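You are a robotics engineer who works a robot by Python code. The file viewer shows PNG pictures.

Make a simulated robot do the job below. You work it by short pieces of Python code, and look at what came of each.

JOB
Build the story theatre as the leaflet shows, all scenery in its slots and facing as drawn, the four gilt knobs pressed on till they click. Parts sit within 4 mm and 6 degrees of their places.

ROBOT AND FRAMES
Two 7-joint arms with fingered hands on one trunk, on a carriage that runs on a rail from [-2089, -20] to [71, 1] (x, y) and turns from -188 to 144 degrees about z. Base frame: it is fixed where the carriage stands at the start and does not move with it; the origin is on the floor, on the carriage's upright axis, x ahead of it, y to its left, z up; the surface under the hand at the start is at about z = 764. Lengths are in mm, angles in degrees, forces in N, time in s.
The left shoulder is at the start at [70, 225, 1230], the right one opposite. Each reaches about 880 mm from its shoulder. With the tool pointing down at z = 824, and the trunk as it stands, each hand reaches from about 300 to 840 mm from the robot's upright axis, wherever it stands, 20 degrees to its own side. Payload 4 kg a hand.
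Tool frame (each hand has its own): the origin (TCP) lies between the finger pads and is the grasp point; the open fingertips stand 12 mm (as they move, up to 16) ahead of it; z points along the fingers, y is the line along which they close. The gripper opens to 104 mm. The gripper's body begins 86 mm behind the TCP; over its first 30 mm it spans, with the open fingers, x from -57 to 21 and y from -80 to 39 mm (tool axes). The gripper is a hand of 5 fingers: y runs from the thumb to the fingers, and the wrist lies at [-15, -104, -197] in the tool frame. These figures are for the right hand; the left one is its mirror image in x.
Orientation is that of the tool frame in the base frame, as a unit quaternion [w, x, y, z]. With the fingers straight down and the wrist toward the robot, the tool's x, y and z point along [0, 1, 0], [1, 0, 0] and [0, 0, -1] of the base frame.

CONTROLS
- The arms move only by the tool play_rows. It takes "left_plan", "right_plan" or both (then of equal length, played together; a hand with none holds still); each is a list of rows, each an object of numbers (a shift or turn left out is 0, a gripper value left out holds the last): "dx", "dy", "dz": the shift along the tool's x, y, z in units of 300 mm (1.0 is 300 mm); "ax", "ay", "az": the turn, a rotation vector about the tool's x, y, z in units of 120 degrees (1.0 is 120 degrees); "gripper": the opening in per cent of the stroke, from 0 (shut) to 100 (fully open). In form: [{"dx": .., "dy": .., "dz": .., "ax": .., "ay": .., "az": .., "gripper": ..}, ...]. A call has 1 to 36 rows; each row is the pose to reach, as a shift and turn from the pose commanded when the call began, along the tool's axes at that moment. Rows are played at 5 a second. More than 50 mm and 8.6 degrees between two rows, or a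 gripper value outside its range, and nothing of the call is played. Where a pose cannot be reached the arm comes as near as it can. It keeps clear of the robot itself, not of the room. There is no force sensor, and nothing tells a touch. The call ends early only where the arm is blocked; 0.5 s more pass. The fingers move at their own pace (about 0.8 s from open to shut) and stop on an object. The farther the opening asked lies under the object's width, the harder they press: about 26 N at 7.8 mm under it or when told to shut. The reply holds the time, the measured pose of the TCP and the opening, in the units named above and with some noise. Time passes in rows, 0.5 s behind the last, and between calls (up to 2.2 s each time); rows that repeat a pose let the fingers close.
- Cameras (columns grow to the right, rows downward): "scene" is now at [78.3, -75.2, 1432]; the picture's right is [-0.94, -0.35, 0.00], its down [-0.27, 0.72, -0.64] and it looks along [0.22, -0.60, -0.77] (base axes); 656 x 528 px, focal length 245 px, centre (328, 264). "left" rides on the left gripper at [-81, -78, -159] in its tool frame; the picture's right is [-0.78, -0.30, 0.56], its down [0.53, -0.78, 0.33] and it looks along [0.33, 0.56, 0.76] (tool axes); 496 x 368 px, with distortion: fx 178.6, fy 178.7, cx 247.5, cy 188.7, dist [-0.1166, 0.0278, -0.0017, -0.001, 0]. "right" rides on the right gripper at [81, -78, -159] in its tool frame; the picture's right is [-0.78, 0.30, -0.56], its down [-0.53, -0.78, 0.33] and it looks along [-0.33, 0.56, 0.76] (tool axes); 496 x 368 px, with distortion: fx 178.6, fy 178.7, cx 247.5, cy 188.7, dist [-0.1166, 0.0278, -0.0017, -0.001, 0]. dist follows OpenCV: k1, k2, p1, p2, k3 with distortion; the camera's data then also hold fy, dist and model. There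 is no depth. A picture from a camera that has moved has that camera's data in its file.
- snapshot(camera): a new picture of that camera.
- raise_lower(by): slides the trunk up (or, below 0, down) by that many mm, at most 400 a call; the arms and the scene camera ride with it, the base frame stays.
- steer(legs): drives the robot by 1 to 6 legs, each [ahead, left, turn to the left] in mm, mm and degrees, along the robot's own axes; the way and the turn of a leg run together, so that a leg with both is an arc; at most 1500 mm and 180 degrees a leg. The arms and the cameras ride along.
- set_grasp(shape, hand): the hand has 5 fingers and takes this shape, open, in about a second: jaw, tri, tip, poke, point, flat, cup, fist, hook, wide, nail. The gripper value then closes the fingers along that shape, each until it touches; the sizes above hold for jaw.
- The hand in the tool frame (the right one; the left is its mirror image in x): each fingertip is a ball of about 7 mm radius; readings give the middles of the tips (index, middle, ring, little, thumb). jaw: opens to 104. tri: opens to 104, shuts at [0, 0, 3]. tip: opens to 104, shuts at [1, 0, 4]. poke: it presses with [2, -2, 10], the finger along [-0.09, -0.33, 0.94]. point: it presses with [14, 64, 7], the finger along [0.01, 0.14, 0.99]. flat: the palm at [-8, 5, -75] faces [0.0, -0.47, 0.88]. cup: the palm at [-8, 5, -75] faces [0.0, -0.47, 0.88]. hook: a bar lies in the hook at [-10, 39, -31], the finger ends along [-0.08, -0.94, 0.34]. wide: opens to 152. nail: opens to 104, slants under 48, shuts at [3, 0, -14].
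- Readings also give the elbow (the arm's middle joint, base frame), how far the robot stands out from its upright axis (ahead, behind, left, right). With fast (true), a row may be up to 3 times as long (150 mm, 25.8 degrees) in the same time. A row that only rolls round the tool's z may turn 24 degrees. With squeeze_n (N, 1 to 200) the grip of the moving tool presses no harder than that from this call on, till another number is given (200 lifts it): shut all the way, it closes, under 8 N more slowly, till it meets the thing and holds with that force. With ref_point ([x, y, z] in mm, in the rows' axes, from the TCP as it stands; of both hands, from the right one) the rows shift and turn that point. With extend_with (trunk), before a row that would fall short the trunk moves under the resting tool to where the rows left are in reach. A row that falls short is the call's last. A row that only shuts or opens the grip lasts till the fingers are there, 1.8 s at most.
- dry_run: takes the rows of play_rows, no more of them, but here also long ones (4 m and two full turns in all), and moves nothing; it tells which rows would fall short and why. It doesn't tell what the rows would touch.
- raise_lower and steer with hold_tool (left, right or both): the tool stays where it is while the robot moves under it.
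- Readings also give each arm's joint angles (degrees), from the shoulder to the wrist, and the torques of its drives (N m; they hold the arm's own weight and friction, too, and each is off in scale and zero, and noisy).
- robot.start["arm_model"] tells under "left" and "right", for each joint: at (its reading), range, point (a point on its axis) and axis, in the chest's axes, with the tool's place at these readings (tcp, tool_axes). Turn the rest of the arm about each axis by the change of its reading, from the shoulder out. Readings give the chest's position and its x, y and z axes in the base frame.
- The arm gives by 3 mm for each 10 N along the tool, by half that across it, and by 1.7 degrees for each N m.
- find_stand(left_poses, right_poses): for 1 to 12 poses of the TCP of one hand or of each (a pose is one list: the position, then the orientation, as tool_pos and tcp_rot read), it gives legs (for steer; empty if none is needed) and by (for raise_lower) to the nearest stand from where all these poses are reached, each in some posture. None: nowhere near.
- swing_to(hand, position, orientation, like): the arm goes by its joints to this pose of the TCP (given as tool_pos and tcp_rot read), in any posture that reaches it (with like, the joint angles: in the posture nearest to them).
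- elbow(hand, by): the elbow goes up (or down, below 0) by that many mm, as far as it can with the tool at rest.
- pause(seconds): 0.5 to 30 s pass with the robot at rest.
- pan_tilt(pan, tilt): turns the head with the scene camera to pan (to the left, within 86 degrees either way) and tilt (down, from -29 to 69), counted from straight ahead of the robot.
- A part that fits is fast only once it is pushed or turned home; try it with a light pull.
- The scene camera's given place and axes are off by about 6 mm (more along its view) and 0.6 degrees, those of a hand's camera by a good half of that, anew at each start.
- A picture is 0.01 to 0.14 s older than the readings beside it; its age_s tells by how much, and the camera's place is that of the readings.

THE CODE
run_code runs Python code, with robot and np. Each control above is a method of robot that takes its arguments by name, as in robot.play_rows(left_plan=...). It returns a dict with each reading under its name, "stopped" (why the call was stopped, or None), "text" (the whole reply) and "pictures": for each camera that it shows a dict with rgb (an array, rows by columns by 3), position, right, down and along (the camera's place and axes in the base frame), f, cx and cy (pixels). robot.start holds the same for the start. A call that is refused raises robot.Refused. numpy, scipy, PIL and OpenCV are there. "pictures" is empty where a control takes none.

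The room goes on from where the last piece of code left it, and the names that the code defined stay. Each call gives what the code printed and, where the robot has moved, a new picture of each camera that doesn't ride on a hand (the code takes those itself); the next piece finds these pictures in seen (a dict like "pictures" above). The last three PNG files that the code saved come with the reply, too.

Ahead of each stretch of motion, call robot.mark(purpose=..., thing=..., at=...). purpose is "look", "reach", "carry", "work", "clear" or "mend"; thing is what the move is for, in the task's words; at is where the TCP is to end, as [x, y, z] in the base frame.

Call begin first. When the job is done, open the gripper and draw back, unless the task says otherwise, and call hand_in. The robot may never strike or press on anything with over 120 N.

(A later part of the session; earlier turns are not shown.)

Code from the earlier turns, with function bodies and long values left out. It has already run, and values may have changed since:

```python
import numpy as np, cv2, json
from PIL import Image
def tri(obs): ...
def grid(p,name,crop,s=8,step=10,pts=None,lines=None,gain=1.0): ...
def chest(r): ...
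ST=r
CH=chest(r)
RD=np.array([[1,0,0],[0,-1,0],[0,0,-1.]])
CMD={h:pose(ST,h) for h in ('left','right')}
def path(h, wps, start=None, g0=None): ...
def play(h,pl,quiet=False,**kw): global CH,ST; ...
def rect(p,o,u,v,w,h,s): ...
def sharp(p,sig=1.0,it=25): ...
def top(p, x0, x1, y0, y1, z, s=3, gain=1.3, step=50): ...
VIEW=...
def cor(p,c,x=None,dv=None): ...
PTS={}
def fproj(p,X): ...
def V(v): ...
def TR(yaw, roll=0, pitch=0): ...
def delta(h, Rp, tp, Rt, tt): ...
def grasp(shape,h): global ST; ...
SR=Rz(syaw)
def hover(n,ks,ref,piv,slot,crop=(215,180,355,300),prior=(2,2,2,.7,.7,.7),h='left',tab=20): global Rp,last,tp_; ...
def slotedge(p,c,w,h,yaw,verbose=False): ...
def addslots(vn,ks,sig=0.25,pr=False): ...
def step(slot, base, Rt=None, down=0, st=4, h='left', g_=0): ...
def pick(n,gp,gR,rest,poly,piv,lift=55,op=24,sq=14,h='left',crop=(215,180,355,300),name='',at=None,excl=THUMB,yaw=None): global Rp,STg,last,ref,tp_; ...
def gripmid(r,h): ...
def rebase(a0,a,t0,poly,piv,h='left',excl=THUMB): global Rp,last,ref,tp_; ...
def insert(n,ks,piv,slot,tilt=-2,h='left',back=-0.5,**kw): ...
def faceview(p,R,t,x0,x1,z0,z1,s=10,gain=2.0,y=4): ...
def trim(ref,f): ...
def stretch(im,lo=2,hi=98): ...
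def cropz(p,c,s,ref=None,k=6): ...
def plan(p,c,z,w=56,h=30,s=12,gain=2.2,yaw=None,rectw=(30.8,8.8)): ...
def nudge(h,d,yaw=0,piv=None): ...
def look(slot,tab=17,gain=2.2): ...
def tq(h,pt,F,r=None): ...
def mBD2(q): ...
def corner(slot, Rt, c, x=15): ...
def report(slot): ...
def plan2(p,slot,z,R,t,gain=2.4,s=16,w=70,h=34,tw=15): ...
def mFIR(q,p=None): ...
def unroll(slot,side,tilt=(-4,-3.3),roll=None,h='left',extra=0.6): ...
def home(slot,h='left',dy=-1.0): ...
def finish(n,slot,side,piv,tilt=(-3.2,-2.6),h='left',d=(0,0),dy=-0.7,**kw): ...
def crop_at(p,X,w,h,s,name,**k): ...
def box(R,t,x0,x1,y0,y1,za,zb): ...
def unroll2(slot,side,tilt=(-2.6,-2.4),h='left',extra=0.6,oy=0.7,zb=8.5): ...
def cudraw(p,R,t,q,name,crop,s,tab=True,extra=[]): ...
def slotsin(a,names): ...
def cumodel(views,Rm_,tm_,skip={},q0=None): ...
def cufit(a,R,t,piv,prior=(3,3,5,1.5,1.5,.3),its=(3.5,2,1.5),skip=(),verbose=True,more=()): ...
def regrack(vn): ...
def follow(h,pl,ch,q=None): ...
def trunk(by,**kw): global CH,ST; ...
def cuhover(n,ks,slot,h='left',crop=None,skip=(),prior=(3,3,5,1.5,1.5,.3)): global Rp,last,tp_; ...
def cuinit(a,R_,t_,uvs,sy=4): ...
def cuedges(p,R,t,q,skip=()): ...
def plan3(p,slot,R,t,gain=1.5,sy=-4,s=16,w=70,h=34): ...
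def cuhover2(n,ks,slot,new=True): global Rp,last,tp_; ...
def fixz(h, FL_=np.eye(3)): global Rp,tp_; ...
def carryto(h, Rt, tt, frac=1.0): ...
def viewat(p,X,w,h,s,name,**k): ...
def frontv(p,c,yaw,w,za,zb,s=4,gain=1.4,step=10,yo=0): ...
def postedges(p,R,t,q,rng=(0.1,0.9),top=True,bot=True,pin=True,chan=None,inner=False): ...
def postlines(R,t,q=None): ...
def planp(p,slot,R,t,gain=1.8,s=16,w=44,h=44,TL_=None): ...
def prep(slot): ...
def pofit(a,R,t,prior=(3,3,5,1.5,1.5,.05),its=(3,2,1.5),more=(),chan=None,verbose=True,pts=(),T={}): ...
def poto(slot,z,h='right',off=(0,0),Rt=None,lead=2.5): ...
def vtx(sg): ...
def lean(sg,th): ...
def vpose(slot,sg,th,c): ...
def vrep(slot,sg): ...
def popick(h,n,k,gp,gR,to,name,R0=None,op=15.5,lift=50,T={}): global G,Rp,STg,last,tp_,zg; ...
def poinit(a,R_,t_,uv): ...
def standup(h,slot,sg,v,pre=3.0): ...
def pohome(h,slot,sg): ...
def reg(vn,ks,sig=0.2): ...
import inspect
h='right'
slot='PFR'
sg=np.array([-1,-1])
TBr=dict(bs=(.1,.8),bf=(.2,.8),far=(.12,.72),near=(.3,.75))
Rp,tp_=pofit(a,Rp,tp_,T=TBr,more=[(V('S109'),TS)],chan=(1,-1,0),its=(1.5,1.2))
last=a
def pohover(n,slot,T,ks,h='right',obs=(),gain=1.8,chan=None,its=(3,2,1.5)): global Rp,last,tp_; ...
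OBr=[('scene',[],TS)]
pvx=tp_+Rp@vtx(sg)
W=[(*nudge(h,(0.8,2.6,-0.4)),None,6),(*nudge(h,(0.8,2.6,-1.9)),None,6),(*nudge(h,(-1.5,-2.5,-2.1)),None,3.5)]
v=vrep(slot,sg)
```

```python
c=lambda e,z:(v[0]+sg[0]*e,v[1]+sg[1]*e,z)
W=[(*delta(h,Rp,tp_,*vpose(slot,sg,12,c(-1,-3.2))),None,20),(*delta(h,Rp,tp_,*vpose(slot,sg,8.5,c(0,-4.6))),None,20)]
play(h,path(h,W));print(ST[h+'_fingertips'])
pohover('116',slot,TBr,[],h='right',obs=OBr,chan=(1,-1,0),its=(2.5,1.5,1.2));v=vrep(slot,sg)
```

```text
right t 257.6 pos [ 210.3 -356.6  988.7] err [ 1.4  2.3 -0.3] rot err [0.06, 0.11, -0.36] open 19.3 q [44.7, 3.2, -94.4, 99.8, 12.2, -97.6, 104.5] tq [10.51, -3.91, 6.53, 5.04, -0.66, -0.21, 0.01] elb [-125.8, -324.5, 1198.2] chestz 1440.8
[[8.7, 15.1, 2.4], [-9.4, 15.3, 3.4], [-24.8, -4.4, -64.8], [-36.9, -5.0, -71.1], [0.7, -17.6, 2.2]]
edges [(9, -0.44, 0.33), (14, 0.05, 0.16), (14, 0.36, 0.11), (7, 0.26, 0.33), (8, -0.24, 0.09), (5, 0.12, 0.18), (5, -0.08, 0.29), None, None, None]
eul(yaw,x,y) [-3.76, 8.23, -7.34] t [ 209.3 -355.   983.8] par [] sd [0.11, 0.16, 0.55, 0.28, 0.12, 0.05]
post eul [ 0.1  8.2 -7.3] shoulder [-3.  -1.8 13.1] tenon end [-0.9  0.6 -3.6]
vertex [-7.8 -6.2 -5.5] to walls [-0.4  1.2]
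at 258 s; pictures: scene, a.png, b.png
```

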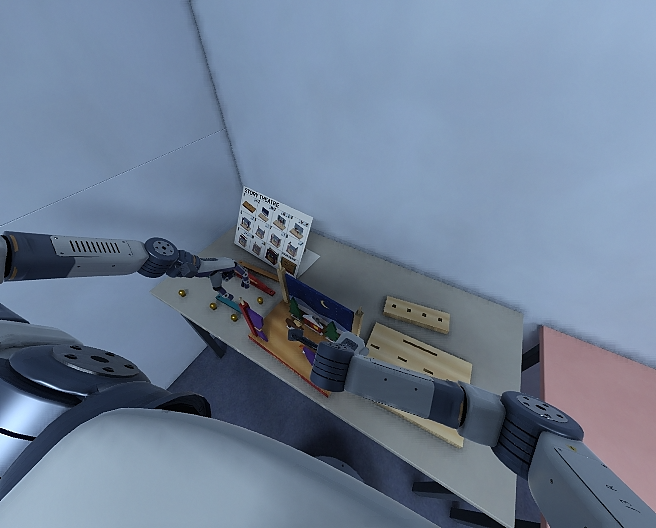

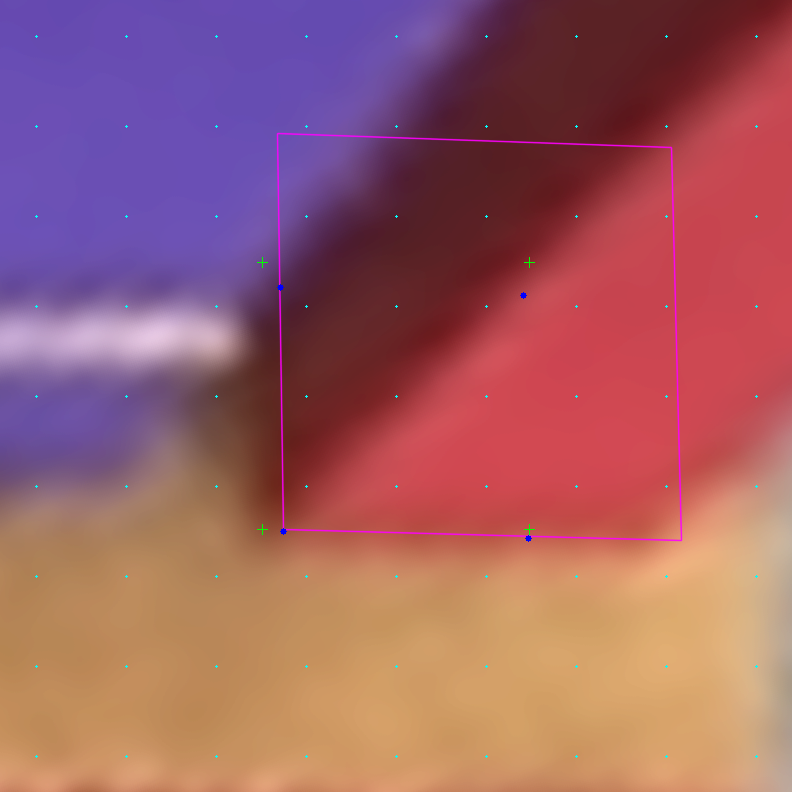

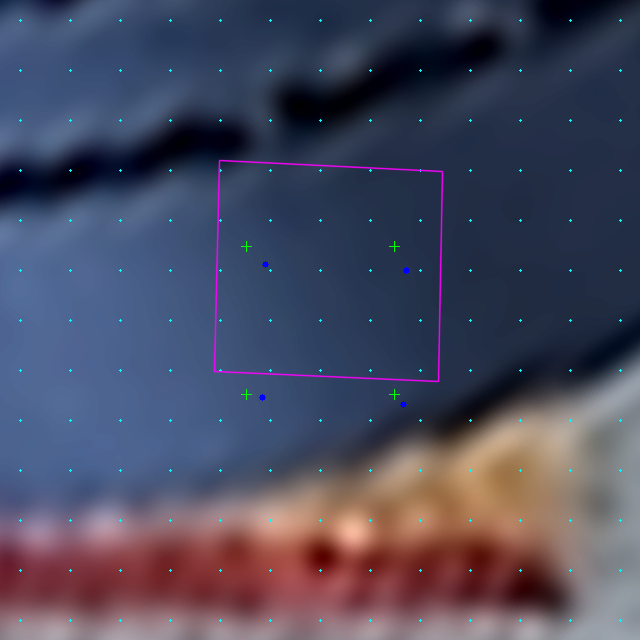

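```python
W=[(*carryto(h,lean(sg,4),PTS[slot]+SR@[-1,-1,11],0.8),None,12),(*carryto(h,lean(sg,1.5),PTS[slot]+[0,0,8],0.8),None,10),(*carryto(h,SR,PTS[slot]+[0,0,3.5],0.8),None,8),(*carryto(h,SR,PTS[slot]+[0,0,-3.6],0.8),None,4)]
pl=path(h,W)
for q,e,m in follow(h,pl,CH): print(q,round(e,1),round(m))
play(h,pl);print(ST[h+'_fingertips'])
TBr2=dict(bs=None,back=(.6,.85),bf=(.2,.8),far=(.12,.72),near=(.3,.75))
pohover('117',slot,TBr2,[],h='right',obs=[],chan=(1,-1,0),its=(2.5,1.5,1.2))
grid(last,'b.png',(160,180,280,270),9,gain=1.5,lines=postlines(SR,PTS[slot]),step=10)
```

```text
[ 44.7   1.3 -95.7  98.8  11.  -99.3 104.7] 0.0 16
[  44.5   -1.1  -97.1   97.4    9.7 -101.4  105. ] 0.0 14
[  44.2   -2.8  -98.    96.1    9.  -102.7  105.2] 0.3 12
[  44.    -4.5  -98.8   94.6    8.4 -103.8  105.3] 0.3 11
[  43.7   -5.5  -99.4   93.5    8.  -104.3  105.4] 0.1 11
[  43.5   -6.4 -100.    92.4    7.6 -104.7  105.5] 0.1 10
[  43.2   -6.4 -100.3   91.9    7.4 -104.2  105.7] 0.0 11
[  43.    -6.4 -100.5   91.4    7.2 -103.7  105.8] 0.0 11
right t 259.7 pos [ 239.5 -332.3  977.6] err [2.  0.2 2. ] rot err [-0.43, -0.22, -0.31] open 20.7 q [35.0, -6.0, -93.1, 91.0, -3.2, -104.4, 97.3] tq [6.77, -4.34, 3.52, 3.73, 0.07, -0.28, -0.03] elb [-77.8, -274.6, 1164.5] chestz 1441.0
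[[7.8, 15.1, 3.3], [-8.9, 14.0, 3.3], [-24.8, -4.4, -64.8], [-36.9, -5.0, -71.1], [0.7, -17.6, 2.2]]
edges [None, (14, 0.03, 0.06), (14, -0.02, 0.05), (8, 0.05, 0.14), (5, 0.3, 0.1), (3, -0.42, 0.13)]
eul(yaw,x,y) [-3.36, 0.71, -0.14] t [ 237.1 -333.   972.7] par [] sd [0.09, 0.23, 0.59, 0.42, 0.21, 0.05]
post eul [ 0.5  0.7 -0.1] shoulder [ 0.5 -1.6 -1.3] tenon end [  0.6  -1.4 -18.3]
at 260 s; pictures: scene, a.png, b.png
```

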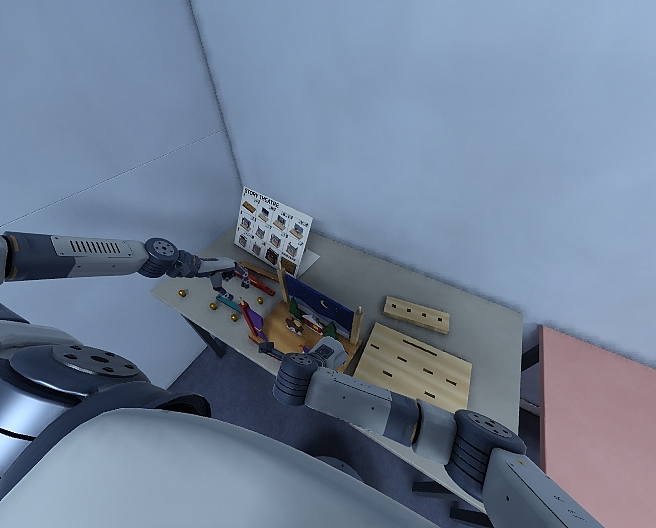

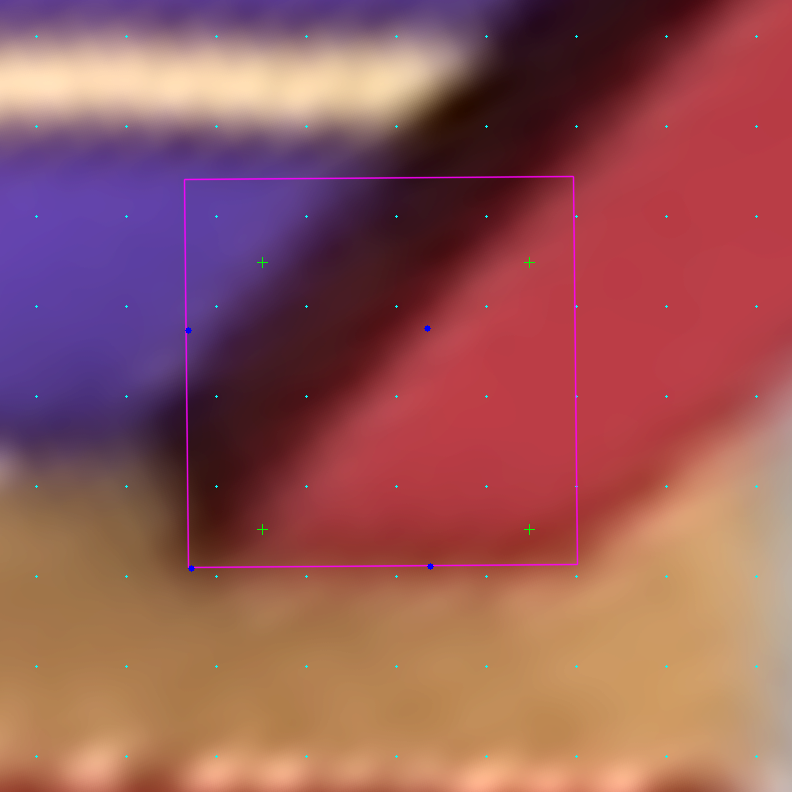

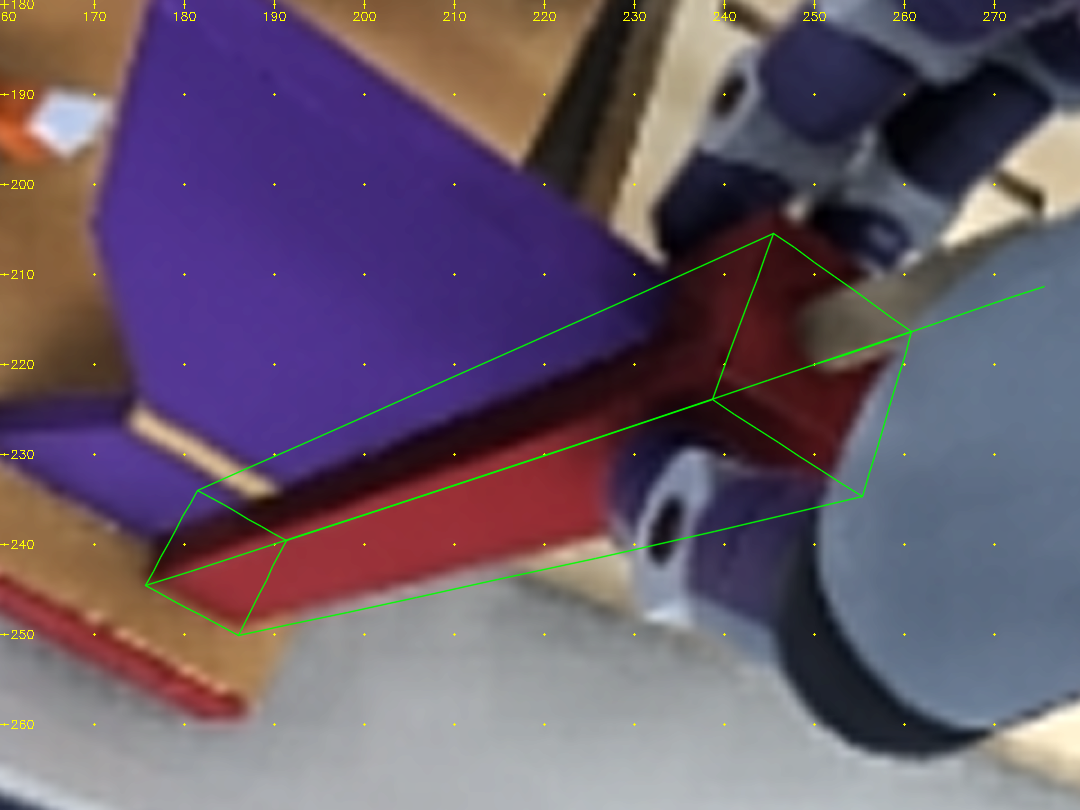

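```python
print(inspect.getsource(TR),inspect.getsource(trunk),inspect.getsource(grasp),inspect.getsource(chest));print(RD)
p,R=CMD['right']
for tgt,Rt in [((120,-400,1075),TR(20,0,-10)),((60,-420,1060),TR(45,0,-20)),((40,-420,1060),TR(70,0,-25)),((40,-420,1060),TR(70,0,25)),((40,-420,1060),TR(45,0,25))]:
    pl=path('right',[(p+[-22,0,22],R,36,30),(tgt,Rt,36,42)])
    o=follow('right',pl,CH);print(tgt,[round(m) for q,e,m in o],o[-1][0],Rt[:,2],Rt@[-0.33,0.56,0.76])
print(ST['trunk travel left (down, up)'],ST['stands out'],ST['robot x, y, heading'])
```

```text
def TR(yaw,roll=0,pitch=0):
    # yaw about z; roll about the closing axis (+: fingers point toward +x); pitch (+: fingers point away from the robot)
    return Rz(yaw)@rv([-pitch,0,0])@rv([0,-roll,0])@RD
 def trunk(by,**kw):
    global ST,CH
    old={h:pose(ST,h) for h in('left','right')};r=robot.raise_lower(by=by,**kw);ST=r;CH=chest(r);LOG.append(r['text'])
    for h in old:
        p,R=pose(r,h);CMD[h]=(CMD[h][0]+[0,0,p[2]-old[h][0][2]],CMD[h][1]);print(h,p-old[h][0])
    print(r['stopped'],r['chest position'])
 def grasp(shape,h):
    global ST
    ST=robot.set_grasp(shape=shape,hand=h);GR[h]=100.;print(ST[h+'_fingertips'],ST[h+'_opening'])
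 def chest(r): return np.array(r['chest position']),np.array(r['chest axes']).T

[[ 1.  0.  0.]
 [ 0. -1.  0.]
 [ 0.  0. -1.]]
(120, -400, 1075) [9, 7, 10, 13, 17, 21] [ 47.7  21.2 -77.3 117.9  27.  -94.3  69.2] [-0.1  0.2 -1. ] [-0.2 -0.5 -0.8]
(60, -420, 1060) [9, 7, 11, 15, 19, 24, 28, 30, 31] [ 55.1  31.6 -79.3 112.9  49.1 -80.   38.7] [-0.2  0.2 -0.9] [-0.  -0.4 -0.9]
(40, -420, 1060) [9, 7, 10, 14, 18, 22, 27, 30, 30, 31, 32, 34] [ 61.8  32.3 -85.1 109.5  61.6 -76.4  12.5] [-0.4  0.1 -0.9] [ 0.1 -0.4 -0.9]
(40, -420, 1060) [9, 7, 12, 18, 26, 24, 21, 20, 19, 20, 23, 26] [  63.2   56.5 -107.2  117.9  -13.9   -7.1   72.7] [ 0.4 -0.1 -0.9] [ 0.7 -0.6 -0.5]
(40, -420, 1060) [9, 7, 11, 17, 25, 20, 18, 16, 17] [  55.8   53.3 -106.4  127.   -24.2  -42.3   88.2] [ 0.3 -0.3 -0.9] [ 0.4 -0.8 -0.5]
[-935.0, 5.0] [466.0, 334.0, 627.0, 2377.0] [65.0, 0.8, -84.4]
at 260 s; pictures: none, as the robot has not moved
```

```python
import os
print(sorted([f for f in os.listdir('.') if f.endswith('.png')]))
print([k for k in VIEW])
Image.fromarray(cv2.resize(sharp(V('L96'))['rgb'].astype(np.uint8),None,fx=2.5,fy=2.5,interpolation=cv2.INTER_CUBIC)).save('a.png')
Image.fromarray(cv2.resize(sharp(V('L107'))['rgb'].astype(np.uint8),None,fx=2.5,fy=2.5,interpolation=cv2.INTER_CUBIC)).save('b.png')
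```

```text
['a.png', 'b.png', 'c.png', 'l.png', 'l2.png', 'l3.png', 'leaf.png', 'leaf2.png', 'leaf3.png', 'r.png', 'r0.png', 's.png', 's0.png', 't.png']
['R0', 'S0', 'L0', 'S3', 'L1', 'L2', 'R1', 'L3', 'L4', 'L5', 'R5', 'S5', 'L6', 'R6', 'L7', 'R7', 'S7', 'L8', 'R8', 'S8', 'L9', 'S9', 'L10', 'S10', 'L11', 'S11', 'L12', 'S12', 'L13', 'R13', 'L14', 'L15', 'R15', 'S15', 'L16', 'L17', 'L18', 'L19', 'R19', 'S19', 'L20g', 'L20l', 'L21', 'L22a', 'S22', 'L23', 'L24', 'S24', 'L25', 'L26', 'L27', 'L28', 'S28', 'L29', 'L30', 'L31', 'L32', 'L33', 'L34', 'L35', 'S35', 'L36g', 'L36l', 'L37', 'L38', 'L39', 'L40', 'L41', 'L42', 'L43g', 'L43l', 'L44', 'L45', 'L46a', 'L46b', 'L46c', 'L47', 'S48', 'L48g', 'L48l', 'L49', 'R49', 'S49', 'L50', 'S50', 'L51', 'L52', 'L53', 'L54', 'L55', 'L56', 'L57g', 'L57l', 'L58', 'L59', 'L60', 'L61', 'L62', 'L63', 'R64', 'S64', 'L65', 'R66', 'R67g', 'R67l', 'R68', 'R69', 'R70', 'R71', 'R72', 'R73', 'R74', 'R75', 'R76', 'R77', 'R78', 'R79', 'R80', 'R81', 'S81', 'R82g', 'S82', 'R82l', 'S82l', 'R83', 'L83', 'S83', 'R84', 'L84', 'S84', 'R85', 'L85', 'S85', 'R86', 'L86', 'S86', 'R87', 'L87', 'S87', 'R88', 'L88', 'S88', 'R89', 'L89', 'S89', 'R90', 'L90', 'S90', 'L91', 'L92g', 'L92l', 'L93', 'S93', 'R93', 'L94', 'S94', 'L95', 'S95', 'L96', 'S96', 'L97', 'L98g', 'L98l', 'L99', 'S99', 'L100', 'S100', 'L101', 'S101', 'L102', 'S102', 'L103', 'S103', 'L104', 'S104', 'L105', 'S105', 'L106', 'S106', 'L107', 'R107', 'S107', 'R108g', 'R108l', 'R109', 'S109', 'L109', 'R110', 'S110', 'R111', 'S111', 'R112', 'S112', 'R113', 'S113', 'R114', 'S114', 'R115', 'S115', 'R116', 'S116', 'R117']
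at 260 s; pictures: a.png, b.png
```

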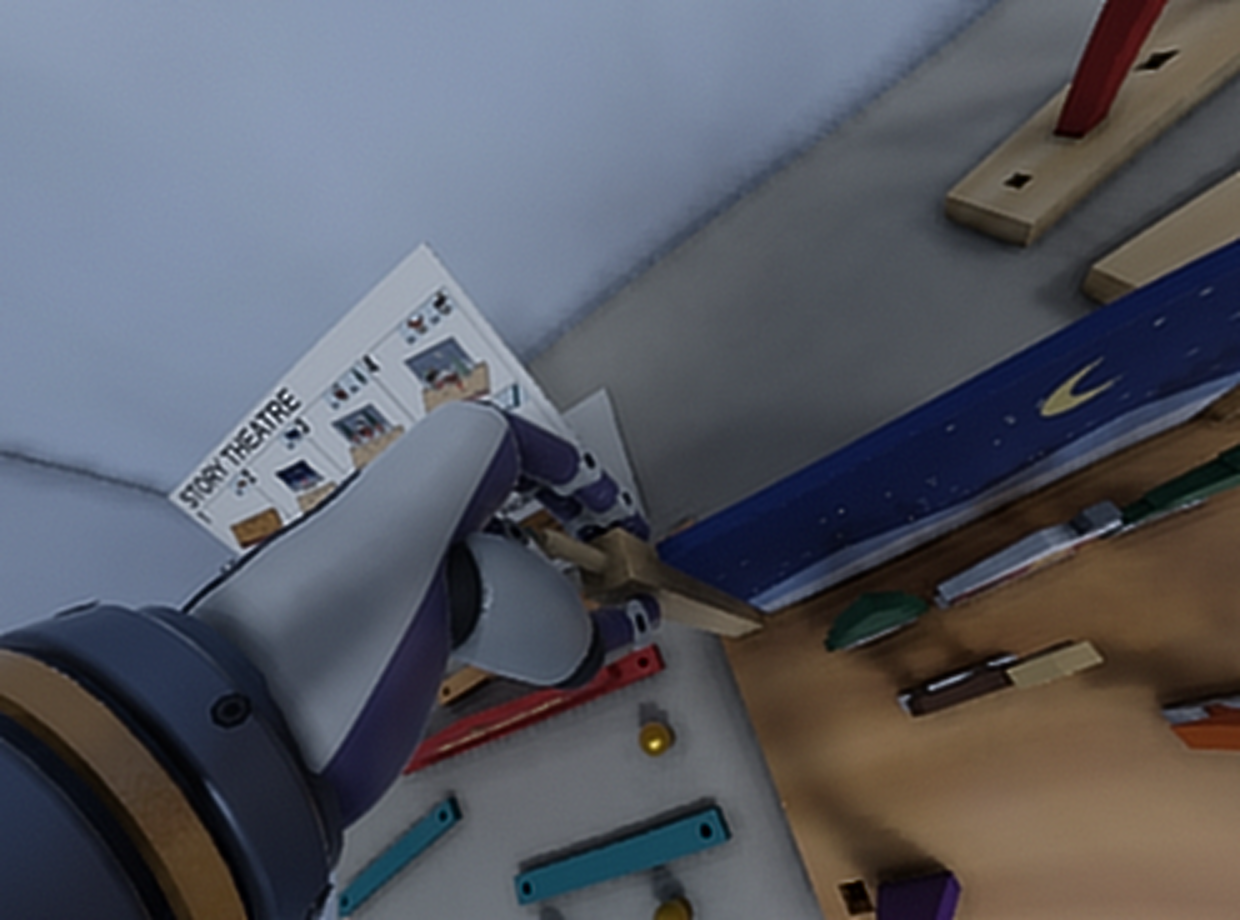

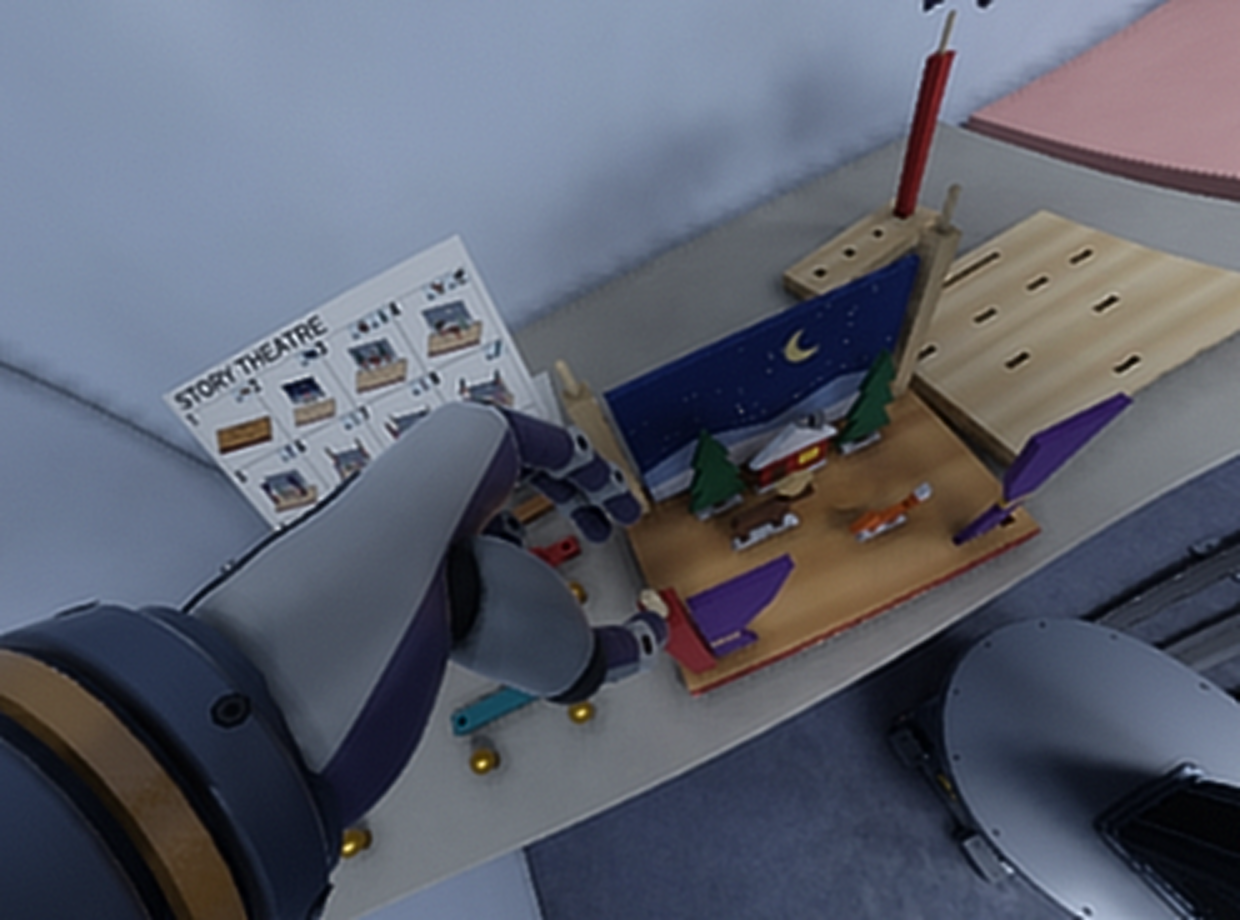

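View leaf3.png

```text
The path leaf3.png is not an absolute path, it should start with `/`. Maybe you meant /leaf3.png?
```

```python
print(os.getcwd())
for f,t in (('leaf.png','a.png'),('leaf2.png','b.png'),('leaf3.png','c.png')):
    im=Image.open(f);print(im.size);im.save(t)
```

```text
/workdir/runs/start0
(1365, 1235)
(1470, 665)
(1320, 960)
at 260 s; pictures: a.png, b.png, c.png
```

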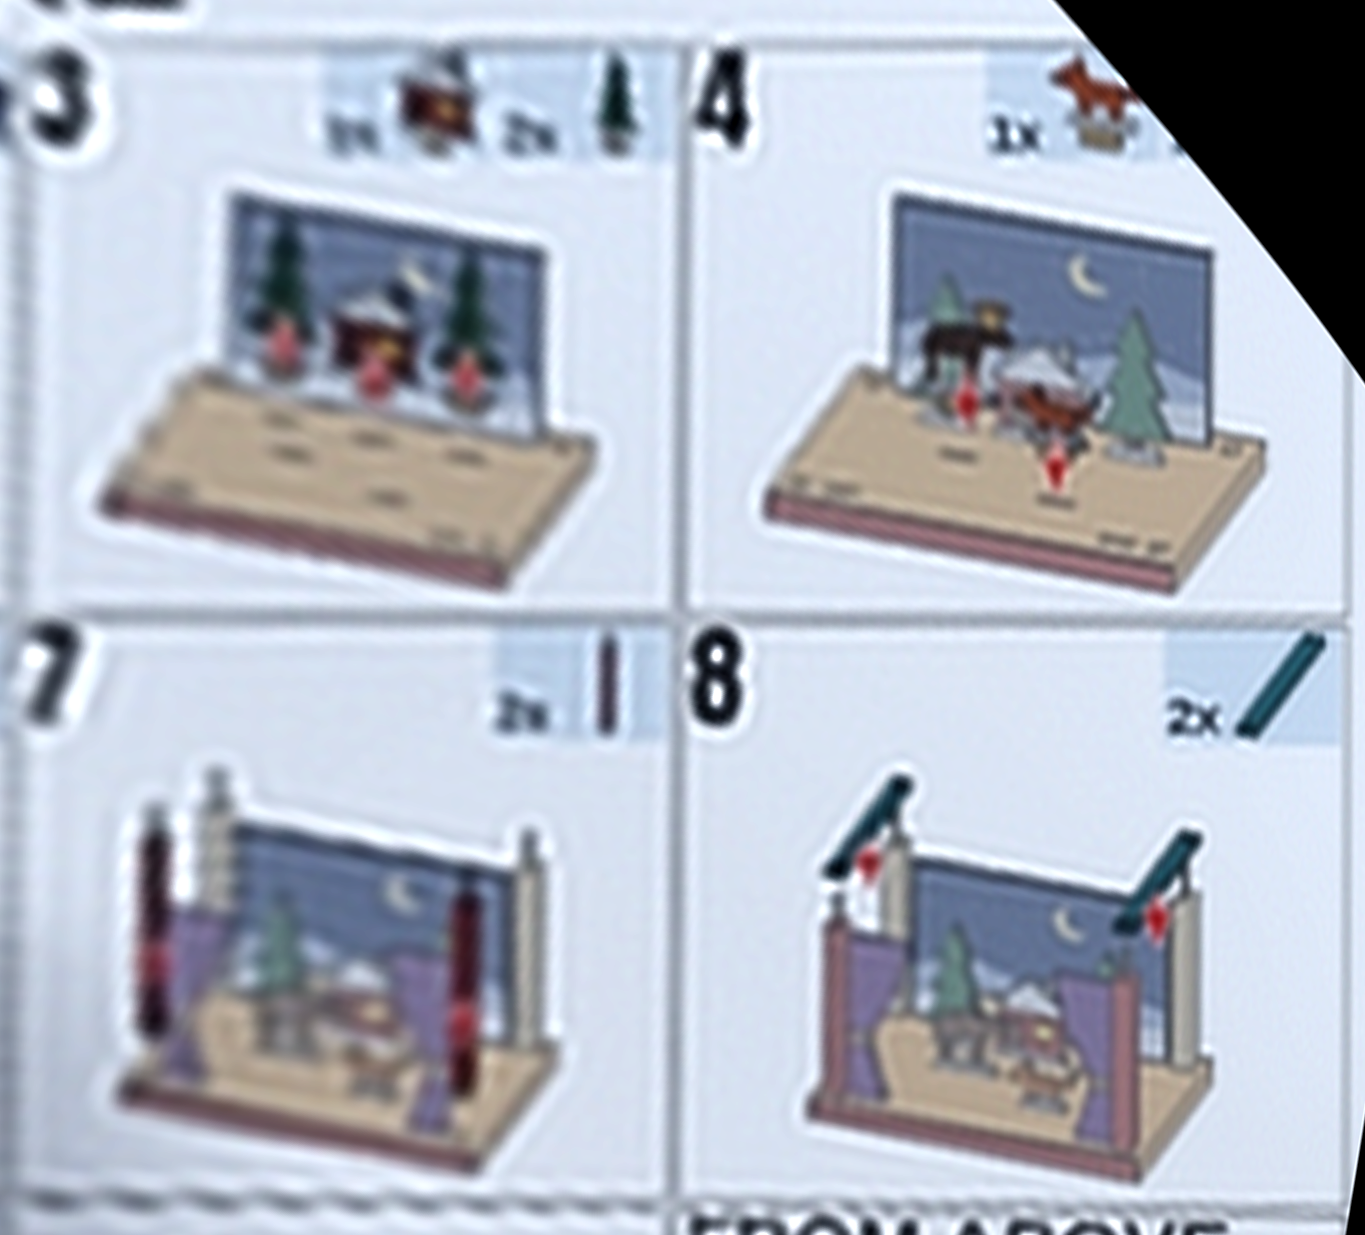

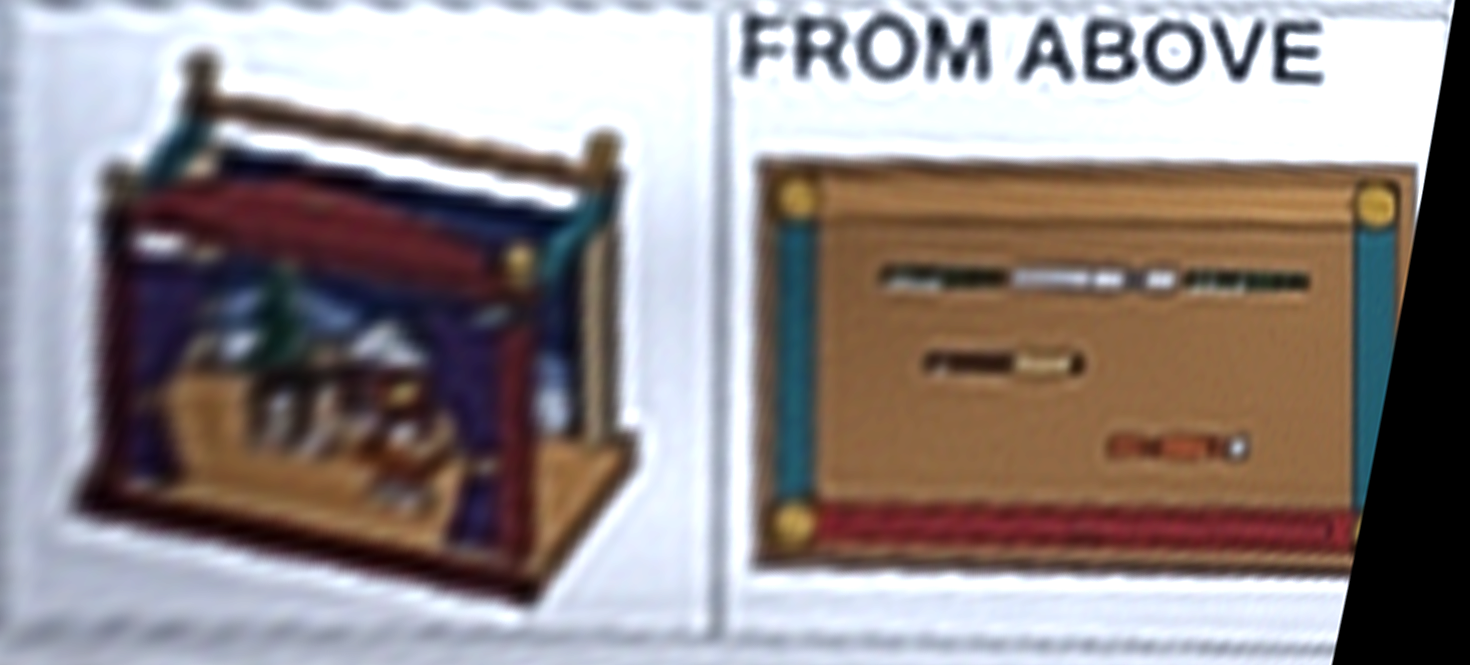

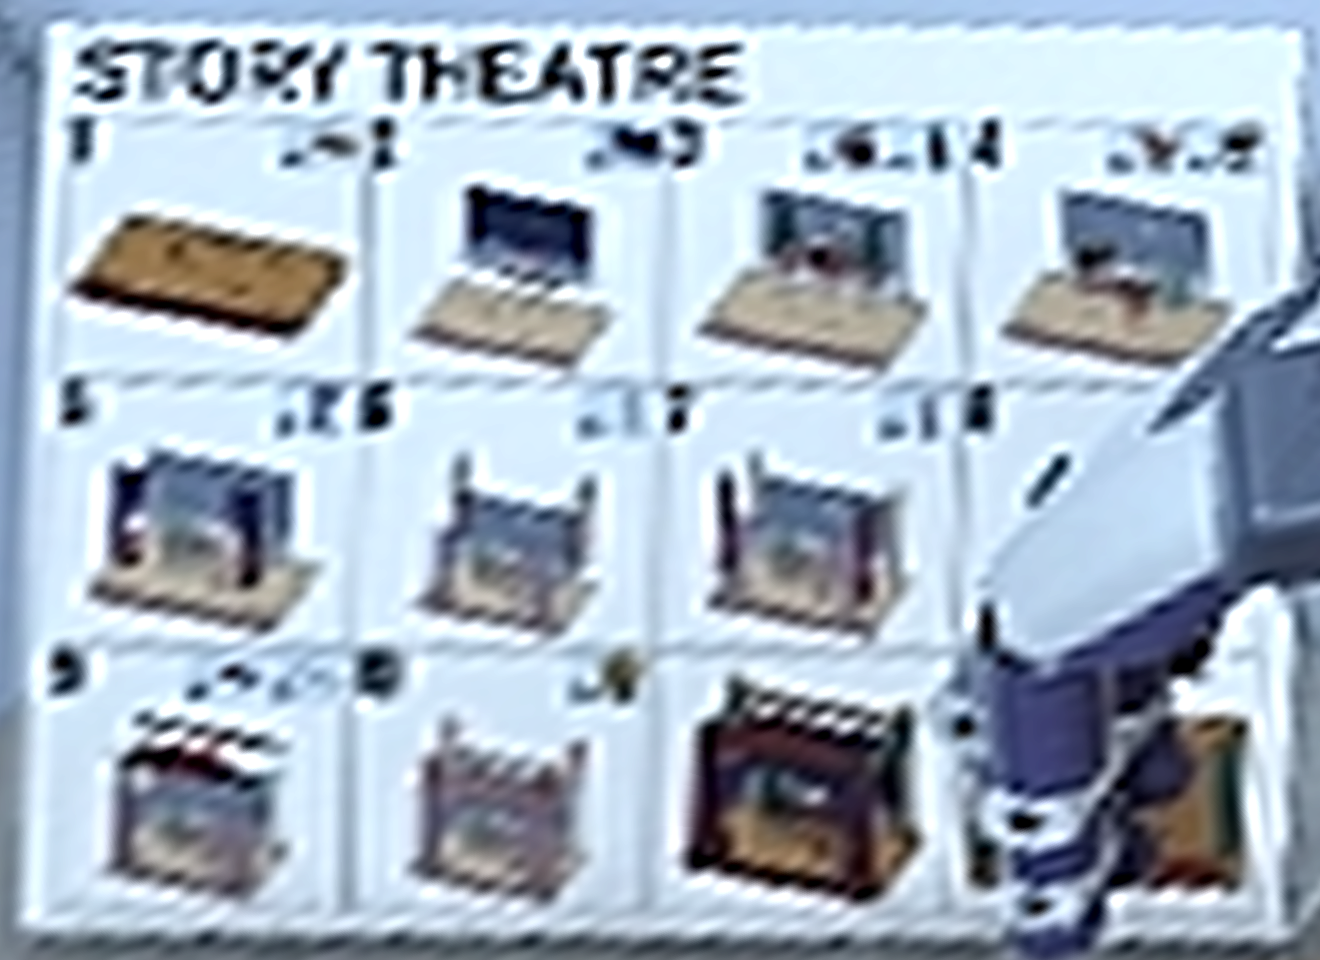

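```python
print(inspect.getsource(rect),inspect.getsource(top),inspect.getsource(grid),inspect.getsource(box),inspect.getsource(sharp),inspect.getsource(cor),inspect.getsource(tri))
for k in ['A1','A2','B1','B2','K1','K2','K3','K4','H1','M1','M2']:
    o=[]
    for v_ in VIEW:
        if v_[0]=='S': continue
        p=V(v_);X=PTS[k];d=X-np.array(p['position'])
        if d@np.array(p['along'])<0.5*np.linalg.norm(d): continue
        u=fproj(p,X[None])[0]
        if 5<u[0]<490 and 5<u[1]<363: o.append((round(np.linalg.norm(d)),v_,int(u[0]),int(u[1])))
    print(k,sorted(o)[:12])
```

```text
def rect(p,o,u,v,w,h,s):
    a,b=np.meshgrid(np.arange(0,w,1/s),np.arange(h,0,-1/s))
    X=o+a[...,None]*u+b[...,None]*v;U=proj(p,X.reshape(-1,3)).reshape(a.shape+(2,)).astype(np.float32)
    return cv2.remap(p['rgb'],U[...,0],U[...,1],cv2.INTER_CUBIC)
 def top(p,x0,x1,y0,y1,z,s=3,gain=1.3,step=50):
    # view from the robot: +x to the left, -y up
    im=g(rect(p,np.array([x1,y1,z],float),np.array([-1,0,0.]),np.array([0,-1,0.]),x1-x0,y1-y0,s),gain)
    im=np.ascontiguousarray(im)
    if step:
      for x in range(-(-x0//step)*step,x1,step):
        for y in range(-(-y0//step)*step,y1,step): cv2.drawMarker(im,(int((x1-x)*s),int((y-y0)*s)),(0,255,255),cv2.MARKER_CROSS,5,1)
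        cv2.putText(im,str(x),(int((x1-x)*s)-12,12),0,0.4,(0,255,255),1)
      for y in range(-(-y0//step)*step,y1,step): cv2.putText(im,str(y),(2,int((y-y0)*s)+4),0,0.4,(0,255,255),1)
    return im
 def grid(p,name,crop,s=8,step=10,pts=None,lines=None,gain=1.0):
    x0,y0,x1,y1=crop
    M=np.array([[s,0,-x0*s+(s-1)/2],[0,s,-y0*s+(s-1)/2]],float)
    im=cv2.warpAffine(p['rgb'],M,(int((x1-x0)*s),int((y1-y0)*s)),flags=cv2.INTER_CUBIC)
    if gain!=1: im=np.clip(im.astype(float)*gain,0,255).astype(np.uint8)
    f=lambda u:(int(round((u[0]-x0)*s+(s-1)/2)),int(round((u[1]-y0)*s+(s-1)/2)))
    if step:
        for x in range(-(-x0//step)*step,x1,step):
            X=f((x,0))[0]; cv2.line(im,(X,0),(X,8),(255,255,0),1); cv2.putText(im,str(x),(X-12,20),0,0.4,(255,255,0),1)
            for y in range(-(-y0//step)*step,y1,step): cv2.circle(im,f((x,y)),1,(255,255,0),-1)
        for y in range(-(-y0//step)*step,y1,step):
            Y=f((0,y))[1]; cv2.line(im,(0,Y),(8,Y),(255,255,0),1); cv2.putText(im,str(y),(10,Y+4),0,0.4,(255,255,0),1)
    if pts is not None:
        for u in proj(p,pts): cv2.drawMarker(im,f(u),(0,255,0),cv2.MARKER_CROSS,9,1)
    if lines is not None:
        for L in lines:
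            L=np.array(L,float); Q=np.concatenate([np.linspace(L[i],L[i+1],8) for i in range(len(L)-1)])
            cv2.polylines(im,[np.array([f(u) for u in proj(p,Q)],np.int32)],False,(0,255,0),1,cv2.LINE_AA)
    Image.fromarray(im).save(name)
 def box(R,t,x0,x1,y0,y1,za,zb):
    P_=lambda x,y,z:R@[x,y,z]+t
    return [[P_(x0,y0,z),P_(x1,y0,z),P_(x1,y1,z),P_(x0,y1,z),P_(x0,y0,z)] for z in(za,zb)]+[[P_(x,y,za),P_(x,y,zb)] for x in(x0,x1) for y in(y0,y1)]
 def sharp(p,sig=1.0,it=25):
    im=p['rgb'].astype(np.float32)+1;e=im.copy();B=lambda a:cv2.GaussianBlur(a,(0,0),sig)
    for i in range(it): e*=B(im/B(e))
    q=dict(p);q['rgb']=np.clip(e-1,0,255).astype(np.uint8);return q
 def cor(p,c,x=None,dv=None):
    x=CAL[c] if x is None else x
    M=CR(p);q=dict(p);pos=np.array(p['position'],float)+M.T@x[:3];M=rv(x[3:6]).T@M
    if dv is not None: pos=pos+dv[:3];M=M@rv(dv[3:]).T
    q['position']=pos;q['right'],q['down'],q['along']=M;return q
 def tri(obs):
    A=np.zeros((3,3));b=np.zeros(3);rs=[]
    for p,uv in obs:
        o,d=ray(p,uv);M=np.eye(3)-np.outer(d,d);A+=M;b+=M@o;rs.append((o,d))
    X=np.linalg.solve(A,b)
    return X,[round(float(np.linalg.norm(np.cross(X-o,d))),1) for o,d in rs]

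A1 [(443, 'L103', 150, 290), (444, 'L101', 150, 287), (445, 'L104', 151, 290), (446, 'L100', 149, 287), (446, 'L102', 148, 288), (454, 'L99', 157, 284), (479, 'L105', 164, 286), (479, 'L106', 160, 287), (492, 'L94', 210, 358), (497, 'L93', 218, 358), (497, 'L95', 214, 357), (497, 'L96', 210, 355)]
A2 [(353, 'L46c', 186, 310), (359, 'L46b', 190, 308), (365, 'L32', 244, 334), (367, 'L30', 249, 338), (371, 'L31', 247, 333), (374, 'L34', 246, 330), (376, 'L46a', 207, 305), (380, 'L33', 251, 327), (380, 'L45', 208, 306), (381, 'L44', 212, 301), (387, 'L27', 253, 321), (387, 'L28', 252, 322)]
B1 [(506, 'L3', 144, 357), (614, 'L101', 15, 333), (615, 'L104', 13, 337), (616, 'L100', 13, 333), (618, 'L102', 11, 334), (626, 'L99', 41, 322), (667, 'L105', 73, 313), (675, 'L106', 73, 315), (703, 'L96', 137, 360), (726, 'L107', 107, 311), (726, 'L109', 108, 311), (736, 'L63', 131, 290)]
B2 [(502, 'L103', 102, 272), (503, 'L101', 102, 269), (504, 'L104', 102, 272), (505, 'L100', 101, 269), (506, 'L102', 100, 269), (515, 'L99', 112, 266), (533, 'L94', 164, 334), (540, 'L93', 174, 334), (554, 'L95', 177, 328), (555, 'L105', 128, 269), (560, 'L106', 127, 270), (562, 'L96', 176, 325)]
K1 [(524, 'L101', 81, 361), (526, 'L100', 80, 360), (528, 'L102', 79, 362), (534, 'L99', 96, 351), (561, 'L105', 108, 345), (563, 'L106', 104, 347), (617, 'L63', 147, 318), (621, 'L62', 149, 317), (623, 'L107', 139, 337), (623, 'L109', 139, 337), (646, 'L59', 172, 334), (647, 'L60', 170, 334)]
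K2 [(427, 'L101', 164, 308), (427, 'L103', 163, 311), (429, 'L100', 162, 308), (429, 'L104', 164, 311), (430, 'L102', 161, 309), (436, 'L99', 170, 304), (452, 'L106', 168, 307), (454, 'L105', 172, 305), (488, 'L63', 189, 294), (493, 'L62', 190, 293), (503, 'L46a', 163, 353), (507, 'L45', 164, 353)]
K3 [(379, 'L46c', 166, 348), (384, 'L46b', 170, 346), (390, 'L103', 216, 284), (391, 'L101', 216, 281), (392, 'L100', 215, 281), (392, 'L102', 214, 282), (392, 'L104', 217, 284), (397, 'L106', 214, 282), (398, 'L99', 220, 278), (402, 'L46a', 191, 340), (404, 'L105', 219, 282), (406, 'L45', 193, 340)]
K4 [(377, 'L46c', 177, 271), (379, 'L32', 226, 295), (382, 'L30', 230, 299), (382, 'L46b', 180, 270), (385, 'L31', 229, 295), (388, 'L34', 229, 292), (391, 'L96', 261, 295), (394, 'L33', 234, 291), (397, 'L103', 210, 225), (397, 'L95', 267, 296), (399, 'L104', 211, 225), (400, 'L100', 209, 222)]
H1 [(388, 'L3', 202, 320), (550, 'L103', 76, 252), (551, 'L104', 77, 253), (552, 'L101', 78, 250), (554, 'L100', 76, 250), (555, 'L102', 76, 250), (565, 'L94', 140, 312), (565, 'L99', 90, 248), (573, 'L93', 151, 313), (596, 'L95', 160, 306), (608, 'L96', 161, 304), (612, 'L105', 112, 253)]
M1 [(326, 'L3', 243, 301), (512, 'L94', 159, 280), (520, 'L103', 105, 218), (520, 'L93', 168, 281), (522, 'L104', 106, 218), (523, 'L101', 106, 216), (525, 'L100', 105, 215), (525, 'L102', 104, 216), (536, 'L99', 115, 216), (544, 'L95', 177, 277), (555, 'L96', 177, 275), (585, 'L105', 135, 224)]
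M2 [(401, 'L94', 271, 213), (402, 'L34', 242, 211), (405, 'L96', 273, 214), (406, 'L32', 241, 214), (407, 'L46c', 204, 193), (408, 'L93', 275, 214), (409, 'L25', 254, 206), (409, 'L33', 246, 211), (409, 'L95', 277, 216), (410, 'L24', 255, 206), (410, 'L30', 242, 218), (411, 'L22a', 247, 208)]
at 260 s; pictures: none, as the robot has not moved
```

```python
ims=[top(sharp(V(n)) if n[0]=='L' else V(n),540,1100,-680,-290,776,s=2.2,gain=1.7) for n in ('L3','L95','L30','L46c','S107','L63')]
Image.fromarray(np.vstack(ims[:2])).save('a.png');Image.fromarray(np.vstack(ims[2:4])).save('b.png');Image.fromarray(np.vstack(ims[4:])).save('c.png')
```

```text
at 260 s; pictures: a.png, b.png, c.png
```

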